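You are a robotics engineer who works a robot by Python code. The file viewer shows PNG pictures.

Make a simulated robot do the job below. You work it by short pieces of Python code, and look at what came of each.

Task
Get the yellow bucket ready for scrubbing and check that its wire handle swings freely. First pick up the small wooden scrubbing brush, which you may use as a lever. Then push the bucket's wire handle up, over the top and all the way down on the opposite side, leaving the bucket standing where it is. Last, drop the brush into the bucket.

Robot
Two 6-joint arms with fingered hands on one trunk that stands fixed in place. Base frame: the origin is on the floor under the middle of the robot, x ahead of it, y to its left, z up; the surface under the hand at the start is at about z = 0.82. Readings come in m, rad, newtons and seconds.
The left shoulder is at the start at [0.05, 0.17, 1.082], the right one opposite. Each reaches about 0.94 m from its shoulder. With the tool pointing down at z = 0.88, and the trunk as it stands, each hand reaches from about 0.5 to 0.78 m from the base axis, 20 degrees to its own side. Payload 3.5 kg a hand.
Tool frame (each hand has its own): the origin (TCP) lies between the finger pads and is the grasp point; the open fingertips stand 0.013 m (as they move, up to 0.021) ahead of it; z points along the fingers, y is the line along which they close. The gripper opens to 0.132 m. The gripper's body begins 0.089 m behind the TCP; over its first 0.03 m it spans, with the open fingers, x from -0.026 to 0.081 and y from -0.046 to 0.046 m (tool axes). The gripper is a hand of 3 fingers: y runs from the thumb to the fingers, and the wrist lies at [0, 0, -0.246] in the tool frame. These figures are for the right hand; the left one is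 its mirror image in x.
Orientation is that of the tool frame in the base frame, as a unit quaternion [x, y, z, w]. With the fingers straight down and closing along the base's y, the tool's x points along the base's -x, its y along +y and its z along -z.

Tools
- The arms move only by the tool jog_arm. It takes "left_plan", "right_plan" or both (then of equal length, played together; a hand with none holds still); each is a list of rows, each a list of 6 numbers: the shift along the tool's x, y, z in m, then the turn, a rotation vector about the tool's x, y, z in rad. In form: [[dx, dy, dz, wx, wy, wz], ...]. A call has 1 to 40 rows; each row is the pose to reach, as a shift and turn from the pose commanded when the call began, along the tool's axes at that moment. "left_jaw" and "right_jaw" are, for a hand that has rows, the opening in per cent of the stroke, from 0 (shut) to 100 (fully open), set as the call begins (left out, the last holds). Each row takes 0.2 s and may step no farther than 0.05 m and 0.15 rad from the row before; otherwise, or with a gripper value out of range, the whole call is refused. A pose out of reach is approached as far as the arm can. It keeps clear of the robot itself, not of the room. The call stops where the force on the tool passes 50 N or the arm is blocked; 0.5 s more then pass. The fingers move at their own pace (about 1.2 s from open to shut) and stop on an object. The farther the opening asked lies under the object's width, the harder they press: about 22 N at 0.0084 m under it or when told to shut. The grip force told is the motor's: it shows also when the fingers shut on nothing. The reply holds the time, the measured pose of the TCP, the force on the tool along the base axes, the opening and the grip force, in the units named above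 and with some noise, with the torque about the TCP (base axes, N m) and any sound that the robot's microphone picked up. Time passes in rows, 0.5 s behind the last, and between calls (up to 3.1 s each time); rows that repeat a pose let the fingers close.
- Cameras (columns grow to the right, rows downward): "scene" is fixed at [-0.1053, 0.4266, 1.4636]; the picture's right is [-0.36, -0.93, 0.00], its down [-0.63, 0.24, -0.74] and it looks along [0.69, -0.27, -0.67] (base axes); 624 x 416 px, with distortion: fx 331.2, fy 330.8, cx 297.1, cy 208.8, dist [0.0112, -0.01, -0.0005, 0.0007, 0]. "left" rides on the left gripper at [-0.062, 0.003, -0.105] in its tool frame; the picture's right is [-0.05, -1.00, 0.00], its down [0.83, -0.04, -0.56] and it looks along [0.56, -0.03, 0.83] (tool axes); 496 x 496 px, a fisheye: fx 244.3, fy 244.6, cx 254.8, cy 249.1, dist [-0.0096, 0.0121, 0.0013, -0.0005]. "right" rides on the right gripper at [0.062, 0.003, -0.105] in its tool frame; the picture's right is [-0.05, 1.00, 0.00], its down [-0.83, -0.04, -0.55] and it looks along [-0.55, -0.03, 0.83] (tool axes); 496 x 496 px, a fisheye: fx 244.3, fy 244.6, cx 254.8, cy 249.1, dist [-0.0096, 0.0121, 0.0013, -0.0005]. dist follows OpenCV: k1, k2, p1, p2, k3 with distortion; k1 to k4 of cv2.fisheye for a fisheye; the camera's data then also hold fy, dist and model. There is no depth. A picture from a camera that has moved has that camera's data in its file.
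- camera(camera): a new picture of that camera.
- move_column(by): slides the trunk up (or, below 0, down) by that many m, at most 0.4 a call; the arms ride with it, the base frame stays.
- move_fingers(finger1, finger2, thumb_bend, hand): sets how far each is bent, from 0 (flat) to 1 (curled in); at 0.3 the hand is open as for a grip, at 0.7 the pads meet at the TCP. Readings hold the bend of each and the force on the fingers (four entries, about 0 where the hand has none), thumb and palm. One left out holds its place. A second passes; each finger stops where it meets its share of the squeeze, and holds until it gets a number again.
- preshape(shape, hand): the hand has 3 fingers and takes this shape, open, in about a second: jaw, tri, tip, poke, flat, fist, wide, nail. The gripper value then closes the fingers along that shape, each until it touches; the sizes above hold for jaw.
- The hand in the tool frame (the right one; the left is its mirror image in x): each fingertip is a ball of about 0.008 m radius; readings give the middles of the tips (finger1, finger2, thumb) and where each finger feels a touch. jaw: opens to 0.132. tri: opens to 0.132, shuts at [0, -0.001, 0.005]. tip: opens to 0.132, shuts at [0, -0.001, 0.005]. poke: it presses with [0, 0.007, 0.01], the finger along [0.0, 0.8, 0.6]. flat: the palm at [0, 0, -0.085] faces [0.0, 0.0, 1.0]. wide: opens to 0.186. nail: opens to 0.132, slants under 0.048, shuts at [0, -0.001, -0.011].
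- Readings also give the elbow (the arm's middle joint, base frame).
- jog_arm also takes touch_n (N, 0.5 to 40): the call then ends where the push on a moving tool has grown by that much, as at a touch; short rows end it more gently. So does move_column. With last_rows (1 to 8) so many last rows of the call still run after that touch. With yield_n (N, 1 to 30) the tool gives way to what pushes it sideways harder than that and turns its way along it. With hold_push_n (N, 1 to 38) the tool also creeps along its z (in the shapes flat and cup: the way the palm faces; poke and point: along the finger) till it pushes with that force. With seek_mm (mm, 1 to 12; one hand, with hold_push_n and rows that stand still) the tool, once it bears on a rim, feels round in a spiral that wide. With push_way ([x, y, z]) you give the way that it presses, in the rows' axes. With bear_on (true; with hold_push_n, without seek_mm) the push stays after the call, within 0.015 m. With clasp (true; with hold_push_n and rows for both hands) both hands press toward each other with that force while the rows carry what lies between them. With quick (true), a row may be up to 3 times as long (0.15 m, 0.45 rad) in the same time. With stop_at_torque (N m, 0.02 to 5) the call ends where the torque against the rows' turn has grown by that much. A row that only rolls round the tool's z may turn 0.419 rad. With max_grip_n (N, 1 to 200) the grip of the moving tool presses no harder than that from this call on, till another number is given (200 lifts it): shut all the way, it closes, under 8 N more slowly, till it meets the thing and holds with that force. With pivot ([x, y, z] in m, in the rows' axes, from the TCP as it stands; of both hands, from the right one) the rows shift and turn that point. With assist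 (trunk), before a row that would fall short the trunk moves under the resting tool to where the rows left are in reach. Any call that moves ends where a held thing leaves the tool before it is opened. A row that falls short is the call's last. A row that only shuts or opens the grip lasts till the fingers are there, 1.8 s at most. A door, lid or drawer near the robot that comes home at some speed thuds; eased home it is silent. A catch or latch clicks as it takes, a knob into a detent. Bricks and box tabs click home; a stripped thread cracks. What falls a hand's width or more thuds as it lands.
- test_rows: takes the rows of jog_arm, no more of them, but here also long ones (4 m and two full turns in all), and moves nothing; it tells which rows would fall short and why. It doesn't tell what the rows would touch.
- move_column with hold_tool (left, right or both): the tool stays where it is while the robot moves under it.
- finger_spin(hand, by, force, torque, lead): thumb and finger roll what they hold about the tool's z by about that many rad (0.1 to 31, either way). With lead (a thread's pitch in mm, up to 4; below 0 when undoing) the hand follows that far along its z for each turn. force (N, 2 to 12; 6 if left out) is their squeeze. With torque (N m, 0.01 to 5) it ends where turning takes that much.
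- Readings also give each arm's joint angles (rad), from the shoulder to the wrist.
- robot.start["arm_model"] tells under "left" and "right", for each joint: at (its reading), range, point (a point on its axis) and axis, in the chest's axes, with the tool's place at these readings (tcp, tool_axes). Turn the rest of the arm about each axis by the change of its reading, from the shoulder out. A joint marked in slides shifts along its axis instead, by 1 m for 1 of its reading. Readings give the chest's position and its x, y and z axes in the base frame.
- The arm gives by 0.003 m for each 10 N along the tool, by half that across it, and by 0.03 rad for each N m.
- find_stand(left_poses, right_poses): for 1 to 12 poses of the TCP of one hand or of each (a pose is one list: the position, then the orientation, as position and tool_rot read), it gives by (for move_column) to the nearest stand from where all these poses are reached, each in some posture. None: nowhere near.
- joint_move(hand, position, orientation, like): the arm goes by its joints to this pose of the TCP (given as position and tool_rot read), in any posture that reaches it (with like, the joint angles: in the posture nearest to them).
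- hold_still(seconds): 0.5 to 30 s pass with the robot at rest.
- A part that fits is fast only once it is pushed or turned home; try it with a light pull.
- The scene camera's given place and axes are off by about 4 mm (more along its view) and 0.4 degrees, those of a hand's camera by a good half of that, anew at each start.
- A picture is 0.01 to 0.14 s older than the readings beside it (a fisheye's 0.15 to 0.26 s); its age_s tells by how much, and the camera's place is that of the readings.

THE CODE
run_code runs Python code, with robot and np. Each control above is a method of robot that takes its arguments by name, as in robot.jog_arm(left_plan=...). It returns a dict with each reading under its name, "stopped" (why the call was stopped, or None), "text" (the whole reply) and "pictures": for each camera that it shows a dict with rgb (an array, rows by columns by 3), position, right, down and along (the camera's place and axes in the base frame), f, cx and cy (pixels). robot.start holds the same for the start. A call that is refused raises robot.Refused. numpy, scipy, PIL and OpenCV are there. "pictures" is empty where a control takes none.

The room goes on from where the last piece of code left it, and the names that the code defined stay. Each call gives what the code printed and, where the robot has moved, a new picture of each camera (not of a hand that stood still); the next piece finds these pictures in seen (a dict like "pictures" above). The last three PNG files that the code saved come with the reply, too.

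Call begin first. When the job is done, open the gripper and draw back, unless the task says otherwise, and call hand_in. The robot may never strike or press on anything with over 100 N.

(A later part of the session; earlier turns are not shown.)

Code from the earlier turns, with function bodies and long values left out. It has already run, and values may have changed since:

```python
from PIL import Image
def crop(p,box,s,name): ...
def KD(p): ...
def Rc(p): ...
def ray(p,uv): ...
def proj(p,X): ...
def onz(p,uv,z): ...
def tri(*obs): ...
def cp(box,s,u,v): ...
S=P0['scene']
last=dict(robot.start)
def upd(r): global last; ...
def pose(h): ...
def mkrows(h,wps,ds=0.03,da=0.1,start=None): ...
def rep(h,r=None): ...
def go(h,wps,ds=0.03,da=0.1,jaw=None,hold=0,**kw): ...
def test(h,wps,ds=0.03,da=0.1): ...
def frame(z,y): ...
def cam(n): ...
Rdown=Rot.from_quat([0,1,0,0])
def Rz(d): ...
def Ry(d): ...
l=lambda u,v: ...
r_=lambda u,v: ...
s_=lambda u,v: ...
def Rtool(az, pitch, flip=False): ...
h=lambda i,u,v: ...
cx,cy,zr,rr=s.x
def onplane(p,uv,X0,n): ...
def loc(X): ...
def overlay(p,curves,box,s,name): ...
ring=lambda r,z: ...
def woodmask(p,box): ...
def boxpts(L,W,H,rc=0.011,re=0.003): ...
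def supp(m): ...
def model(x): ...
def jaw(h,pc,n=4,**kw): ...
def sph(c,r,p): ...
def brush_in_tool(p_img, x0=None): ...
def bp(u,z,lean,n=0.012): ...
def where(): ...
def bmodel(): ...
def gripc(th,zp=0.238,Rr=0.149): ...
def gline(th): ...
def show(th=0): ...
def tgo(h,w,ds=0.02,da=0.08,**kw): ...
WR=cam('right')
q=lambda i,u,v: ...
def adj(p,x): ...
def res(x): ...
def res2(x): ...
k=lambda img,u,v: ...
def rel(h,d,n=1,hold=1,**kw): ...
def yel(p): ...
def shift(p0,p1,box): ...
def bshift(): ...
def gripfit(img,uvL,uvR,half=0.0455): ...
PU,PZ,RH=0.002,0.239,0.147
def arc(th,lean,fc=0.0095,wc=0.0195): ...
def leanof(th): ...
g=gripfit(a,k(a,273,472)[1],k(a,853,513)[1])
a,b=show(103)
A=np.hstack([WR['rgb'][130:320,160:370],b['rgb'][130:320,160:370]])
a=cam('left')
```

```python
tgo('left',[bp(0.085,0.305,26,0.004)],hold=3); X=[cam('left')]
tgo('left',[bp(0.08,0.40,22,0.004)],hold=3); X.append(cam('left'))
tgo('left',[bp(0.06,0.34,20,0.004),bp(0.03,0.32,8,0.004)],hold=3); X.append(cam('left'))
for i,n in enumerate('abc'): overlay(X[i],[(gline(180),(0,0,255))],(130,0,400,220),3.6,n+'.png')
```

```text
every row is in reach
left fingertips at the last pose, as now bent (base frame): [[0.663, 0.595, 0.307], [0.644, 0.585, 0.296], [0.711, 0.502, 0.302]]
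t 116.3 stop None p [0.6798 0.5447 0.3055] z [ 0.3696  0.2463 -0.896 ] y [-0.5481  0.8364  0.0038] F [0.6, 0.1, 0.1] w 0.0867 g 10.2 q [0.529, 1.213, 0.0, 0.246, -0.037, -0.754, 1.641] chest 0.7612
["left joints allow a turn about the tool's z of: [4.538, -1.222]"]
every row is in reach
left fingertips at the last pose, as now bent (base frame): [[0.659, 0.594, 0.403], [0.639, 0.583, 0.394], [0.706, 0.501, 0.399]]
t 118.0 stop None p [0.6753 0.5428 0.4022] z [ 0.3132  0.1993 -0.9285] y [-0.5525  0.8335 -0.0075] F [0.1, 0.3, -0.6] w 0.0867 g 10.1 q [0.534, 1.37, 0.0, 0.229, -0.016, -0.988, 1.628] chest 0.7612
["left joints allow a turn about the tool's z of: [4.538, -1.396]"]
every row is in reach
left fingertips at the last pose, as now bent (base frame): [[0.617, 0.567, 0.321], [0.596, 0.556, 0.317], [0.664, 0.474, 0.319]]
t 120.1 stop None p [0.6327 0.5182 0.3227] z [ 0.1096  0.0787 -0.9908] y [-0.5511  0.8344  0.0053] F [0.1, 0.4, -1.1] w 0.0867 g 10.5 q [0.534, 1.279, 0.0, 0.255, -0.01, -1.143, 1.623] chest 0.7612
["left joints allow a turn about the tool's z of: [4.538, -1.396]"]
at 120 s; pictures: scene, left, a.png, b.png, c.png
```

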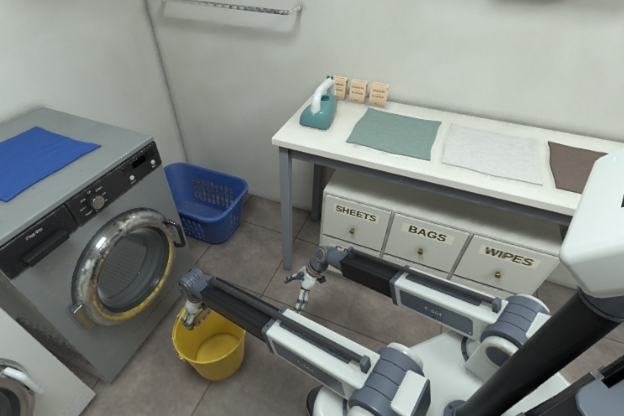

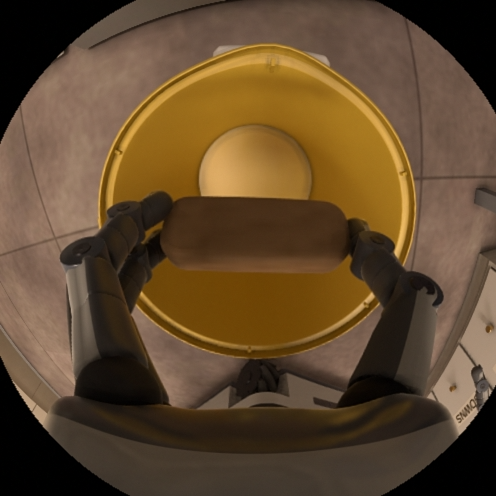

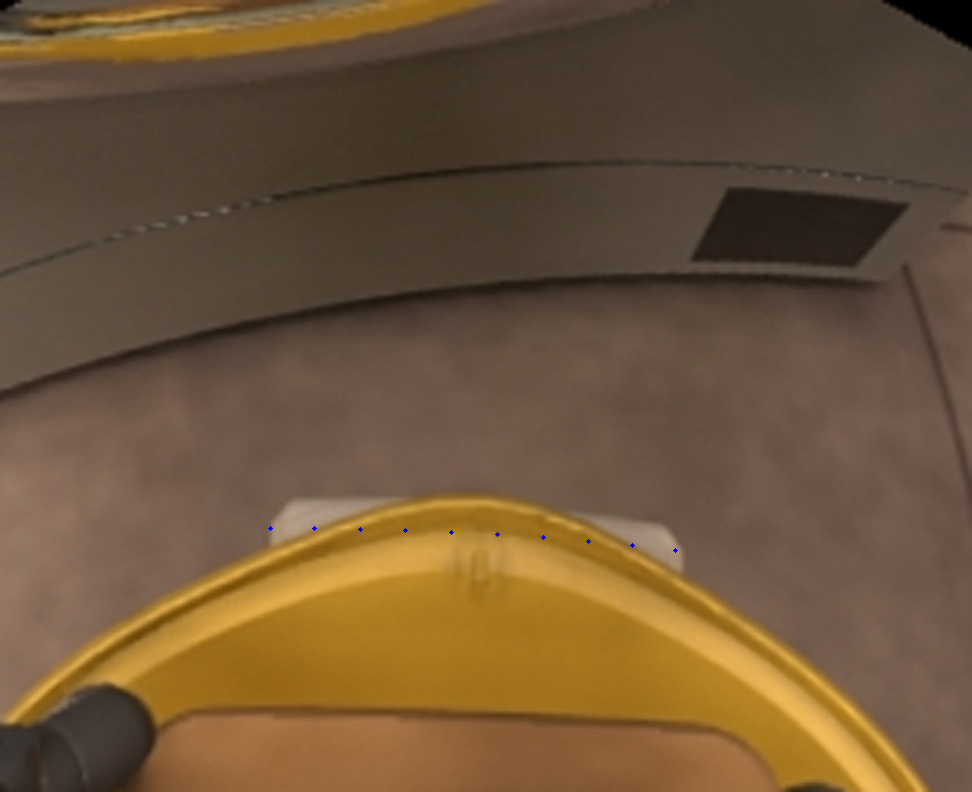

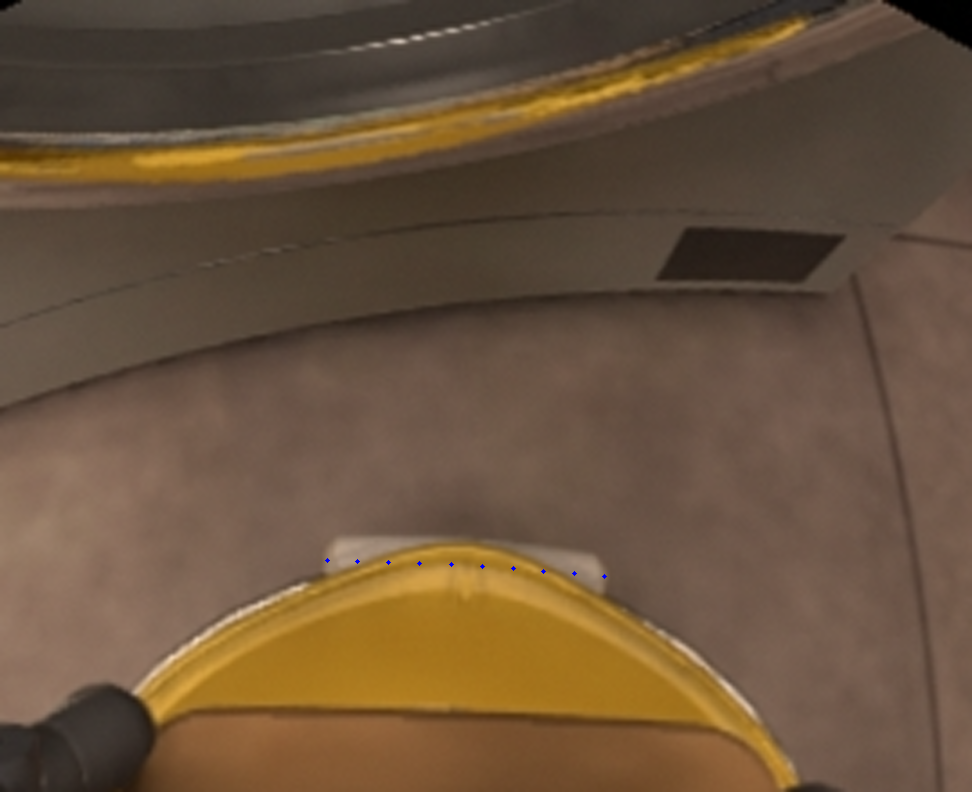

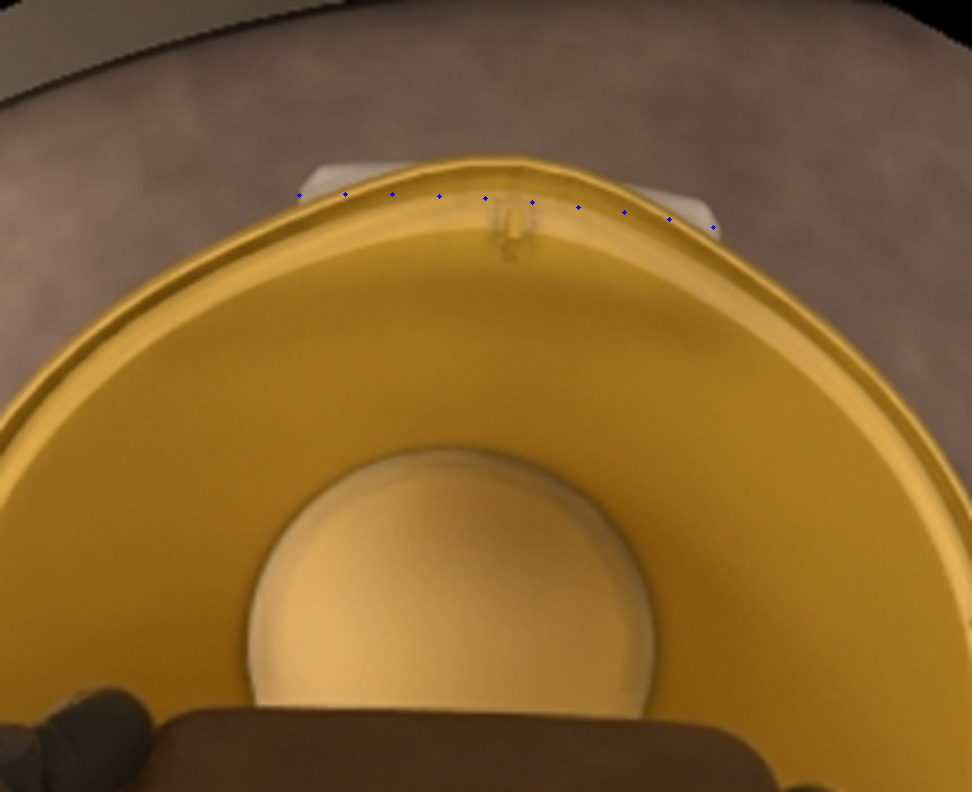

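```python
bshift()
tgo('right',[((0.58,0.15,0.62),Rz(82)*Ry(-15)*Rdown)],ds=0.03)
tgo('left',[bp(0.0,0.32,10,0.003)])
r=upd(robot.move_column(by=-0.11,hold_tool='left')); rep('left'); rep('right')
tgo('left',[bp(0.0,0.19,10,0.003)],ds=0.012,hold=2,touch_n=4)
print(where()); test('left',[bp(0.0,0.08,10,0.003)])
```

```text
bucket px shift: base [-0.19  0.13] far rim [-0.03 -0.12]
every row is in reach
right fingertips at the last pose, as now bent (base frame): [[0.506, 0.151, 0.612], [0.509, 0.174, 0.618], [0.655, 0.142, 0.616]]
t 122.5 stop None p [0.5807 0.1536 0.6197] z [ 0.0358  0.2575 -0.9656] y [-0.9908  0.1353 -0.0006] F [0.9, 0.7, 0.1] w 0.1317 g 0.0 q [-0.461, 1.737, 0.0, 0.169, 0.216, -1.587, -2.525] chest 0.7612
["right joints allow a turn about the tool's z of: [5.411, -0.349]"]
every row is in reach
left fingertips at the last pose, as now bent (base frame): [[0.594, 0.548, 0.321], [0.573, 0.537, 0.317], [0.641, 0.454, 0.32]]
t 123.3 stop None p [0.6113 0.5002 0.325 ] z [ 0.1488  0.1006 -0.9837] y [-0.5487  0.836   0.0025] F [0.4, -0.3, -0.1] w 0.0867 g 10.1 q [0.525, 1.262, 0.0, 0.216, -0.014, -1.082, 1.632] chest 0.7612
["left joints allow a turn about the tool's z of: [4.538, -1.396]"]
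t 125.6 stop None p [0.6113 0.5005 0.3245] z [ 0.1449  0.0996 -0.9844] y [-0.5504  0.8349  0.0035] F [-0.4, 0.1, -1.0] w 0.0868 g 9.6 q [0.527, 1.431, 0.0, 0.192, -0.014, -1.253, 1.63] chest 0.6523
t 125.6 stop None p [0.5797 0.1527 0.5124] z [ 0.0328  0.2605 -0.9649] y [-0.9912  0.1321  0.002 ] F [-0.8, 0.0, 0.6] w 0.1317 g 0.1 q [-0.461, 1.735, 0.0, 0.169, 0.218, -1.583, -2.527] chest 0.6523
every row is in reach
left fingertips at the last pose, as now bent (base frame): [[0.592, 0.547, 0.189], [0.572, 0.535, 0.185], [0.639, 0.453, 0.187]]
t 131.5 stop None p [0.6061 0.4976 0.1921] z [ 0.1449  0.0996 -0.9844] y [-0.5504  0.8349  0.0035] F [0.5, 0.7, 0.3] w 0.0868 g 9.9 q [0.527, 1.223, 0.0, 0.222, -0.014, -1.045, 1.632] chest 0.6522
["left joints allow a turn about the tool's z of: [4.538, -1.396]"]
[-0.0034  0.0039  0.1892]
every row is in reach
left fingertips at the last pose, as now bent (base frame): [[0.596, 0.547, 0.08], [0.575, 0.536, 0.076], [0.643, 0.454, 0.078]]
at 132 s; pictures: scene, right, left
```

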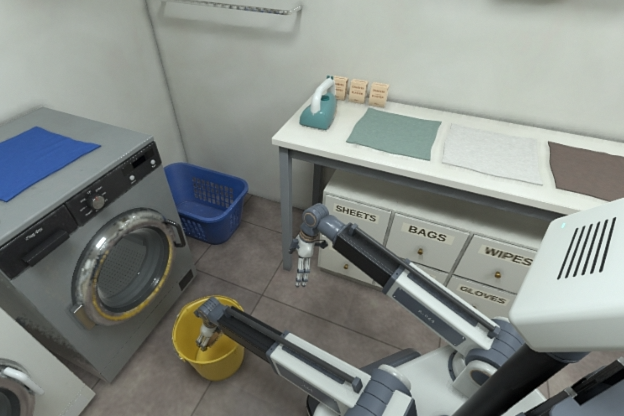

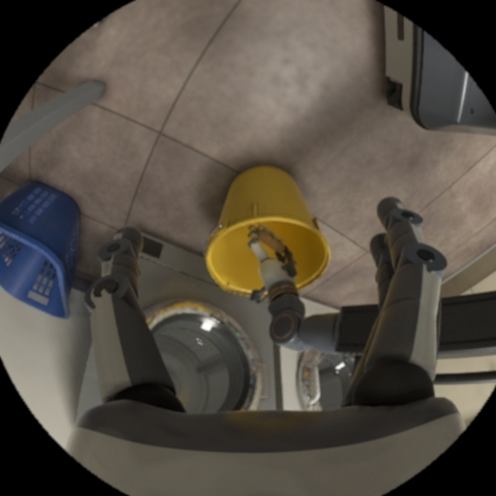

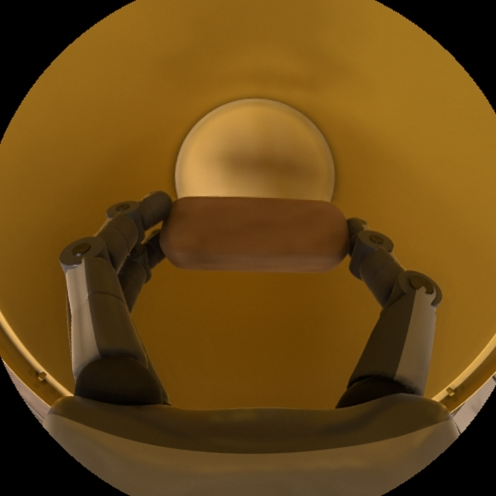

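```python
WR=cam('right')
tgo('left',[bp(0.0,0.08,10,0.003)],ds=0.01,hold=3,touch_n=3)
print(where(),last.get('left_mean force'))
b=cam('right'); crop(b,(180,150,380,350),4.5,'a.png')
```

```text
every row is in reach
left fingertips at the last pose, as now bent (base frame): [[0.596, 0.547, 0.08], [0.575, 0.536, 0.076], [0.643, 0.454, 0.078]]
t 136.7 stop None p [0.6124 0.4989 0.0832] z [ 0.1407  0.0937 -0.9856] y [-0.545   0.8385  0.0019] F [0.1, 0.0, -0.5] w 0.0868 g 10.5 q [0.525, 1.079, 0.0, 0.271, -0.01, -0.906, 1.627] chest 0.6522
["left joints allow a turn about the tool's z of: [4.538, -1.396]"]
[0.0026 0.0015 0.0803] [0.14, -0.21, -0.09]
at 137 s; pictures: scene, left, a.png
```

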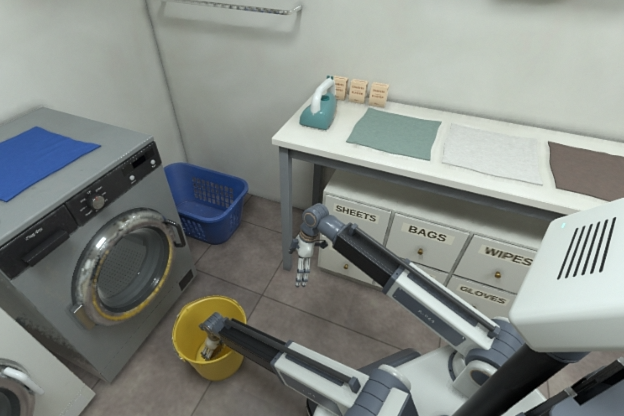

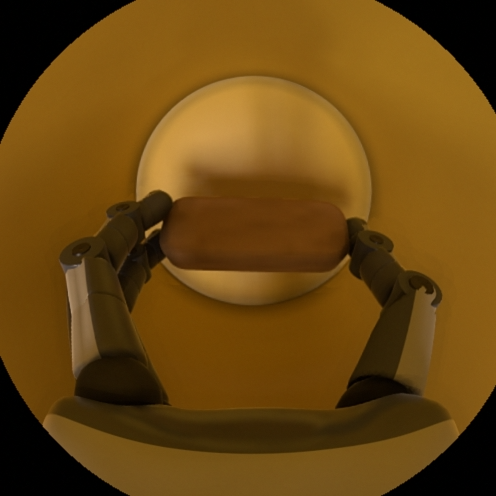

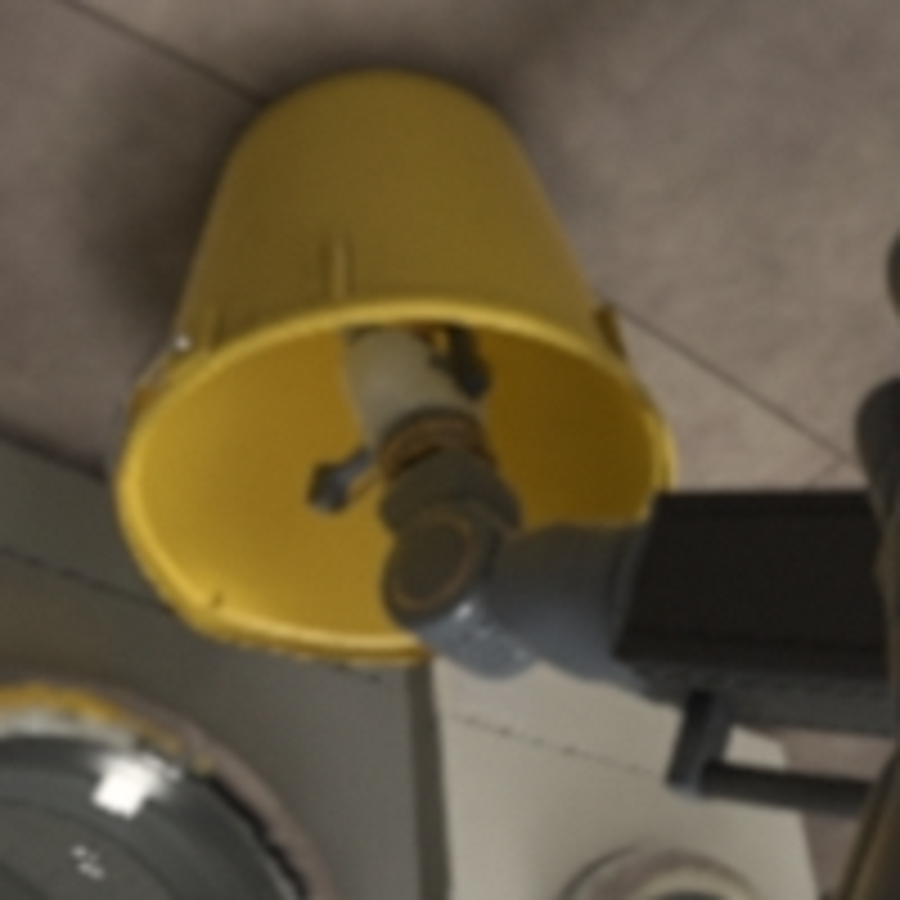

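```python
r=jaw('left',88,n=6); print([l for l in r['text'].split('\n') if not l.startswith(('left_','right_'))])
```

```text
None 0.1166 0.1 [[-0.0118, 0.0658, 0.0055], [0.0117, 0.0662, 0.0051], [0.0003, -0.067, 0.0045]] [0.1, 0.0, 0.0, 0.1, 0.1, 0.0] [0.3, -0.9, -0.2]
['t: 139.1', "left joints allow a turn about the tool's z of: [4.538, -1.396]", 'trunk travel left (down, up): [-0.137, 0.573]', 'chest position: [-0.0005, 0.0003, 0.6522]', 'chest axes: [[1.0, 0.0, -0.001], [0.0, 1.0, -0.0007], [0.001, 0.0007, 1.0]]']
at 139 s; pictures: scene, left
```

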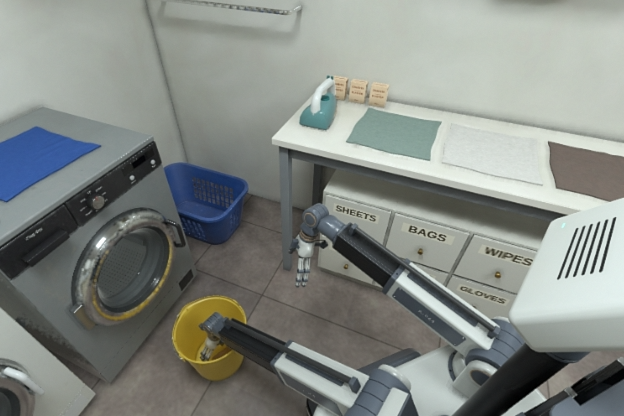

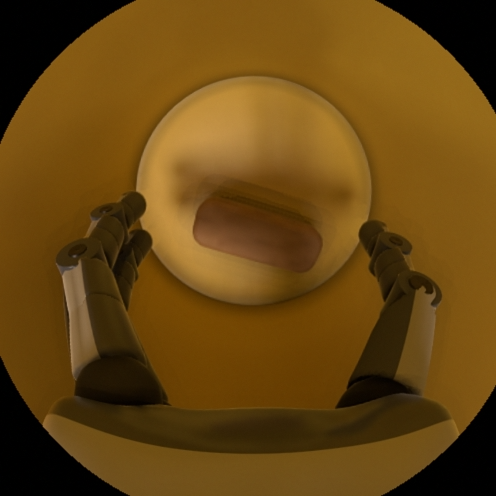

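```python
tgo('left',[bp(0.0,0.42,10,0.003)],ds=0.015,hold=2,touch_n=4)
b=cam('right'); print('bucket px shift',shift(WR,b,(215,155,315,205)))
F1=cam('left'); overlay(F1,[(ring(rr,zr),(255,0,0)),(gline(180),(0,0,255))],(90,20,420,330),3,'a.png')
r=upd(robot.move_column(by=0.38)); rep('left'); rep('right')
tgo('left',[((0.40,0.58,0.90),Rtool(45,10))],ds=0.03,jaw=100,hold=2)
r=upd(robot.hold_still(seconds=2))
sc=cam('scene')
A=np.hstack([S['rgb'][280:395,155:270],sc['rgb'][280:395,155:270]]); Image.fromarray(A).resize((1150,575),Image.BICUBIC).save('b.png')
print('scene shift',shift(S,sc,(165,288,260,388)))
```

```text
every row is in reach
left fingertips at the last pose, as now bent (base frame): [[0.582, 0.561, 0.419], [0.562, 0.548, 0.415], [0.645, 0.443, 0.418]]
t 153.2 stop None p [0.6074 0.5006 0.4234] z [ 0.1505  0.0882 -0.9847] y [-0.5442  0.8389 -0.008 ] F [-0.5, -0.5, -0.4] w 0.1166 g 0.0 q [0.534, 1.592, 0.0, 0.183, 0.0, -1.415, 1.613] chest 0.6522
["left joints allow a turn about the tool's z of: [4.538, -1.396]"]
bucket px shift [-0.07  0.04]
t 158.5 stop None p [0.6056 0.4996 0.8016] z [ 0.1505  0.0882 -0.9847] y [-0.5442  0.8389 -0.008 ] F [-0.7, 0.2, 0.2] w 0.1166 g 0.0 q [0.534, 1.595, 0.0, 0.183, 0.0, -1.419, 1.613] chest 1.0297
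t 158.5 stop None p [0.5799 0.1532 0.8901] z [ 0.0328  0.2605 -0.9649] y [-0.9912  0.1321  0.002 ] F [-0.5, 0.0, -0.4] w 0.1317 g 0.0 q [-0.459, 1.737, 0.0, 0.169, 0.218, -1.587, -2.527] chest 1.0297
every row is in reach
left fingertips at the last pose, as now bent (base frame): [[0.363, 0.633, 0.897], [0.346, 0.617, 0.893], [0.449, 0.531, 0.896]]
t 161.4 stop None p [0.4005 0.5775 0.8998] z [ 0.1237  0.1227 -0.9847] y [-0.7095  0.7047 -0.0013] F [-0.1, -0.1, 1.2] w 0.132 g 0.0 q [0.867, 1.798, 0.0, 0.086, 0.016, -1.621, 1.492] chest 1.0298
["left joints allow a turn about the tool's z of: [4.363, -1.396]"]
scene shift [0.03 0.08]
at 163 s; pictures: scene, right, left, a.png, b.png
```

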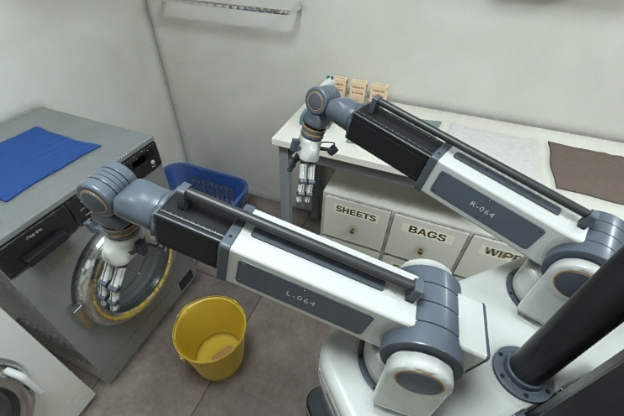

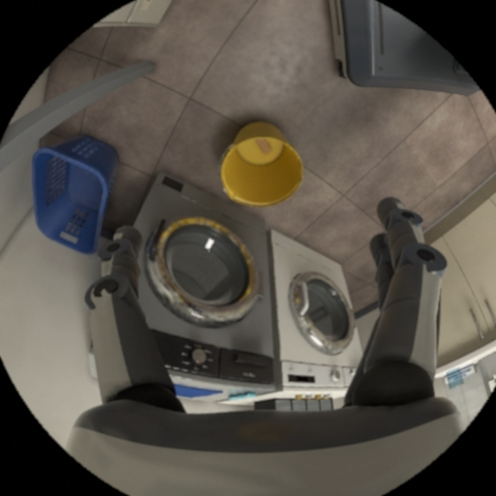

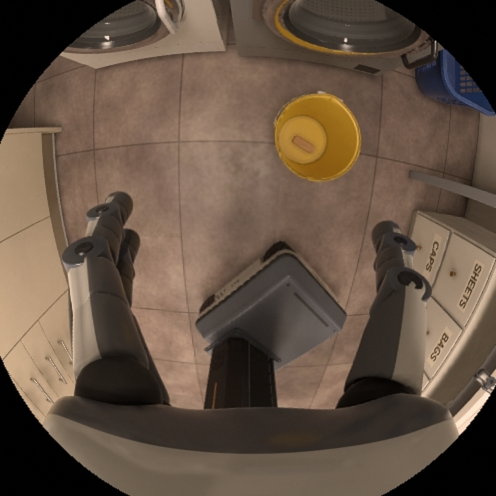

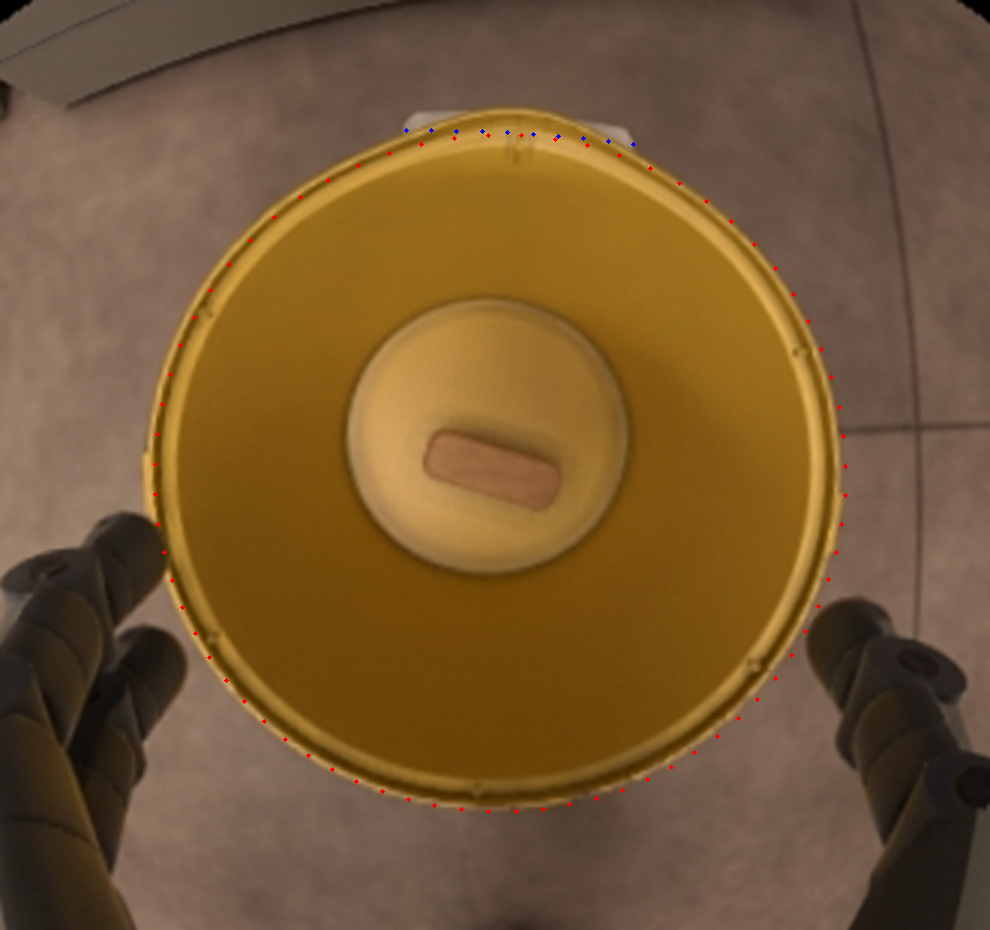

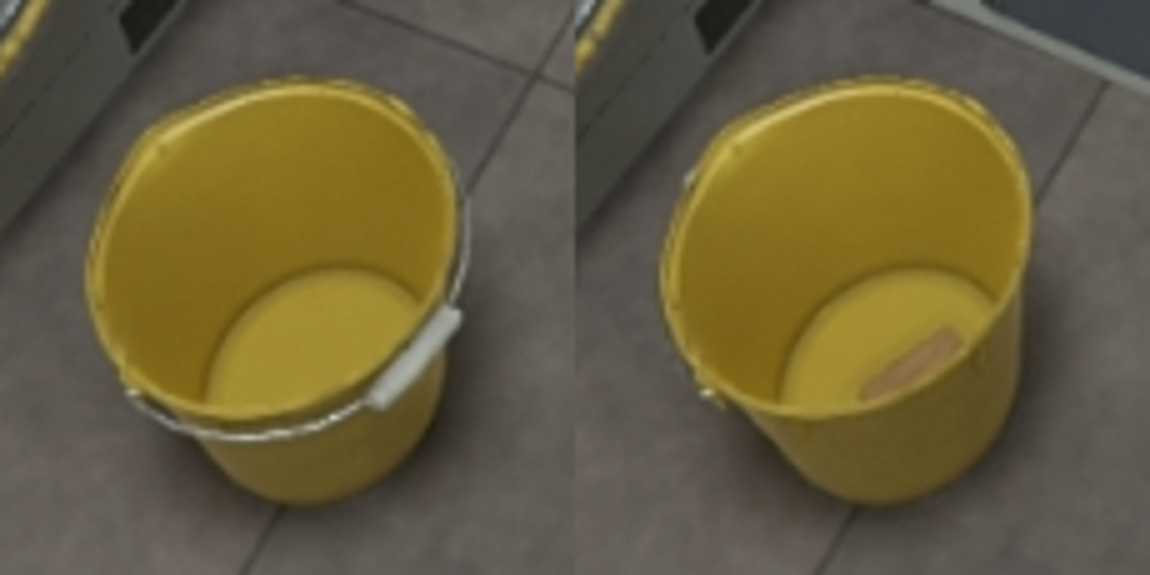

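Request:
hand_in()

```text
Handed in.
```

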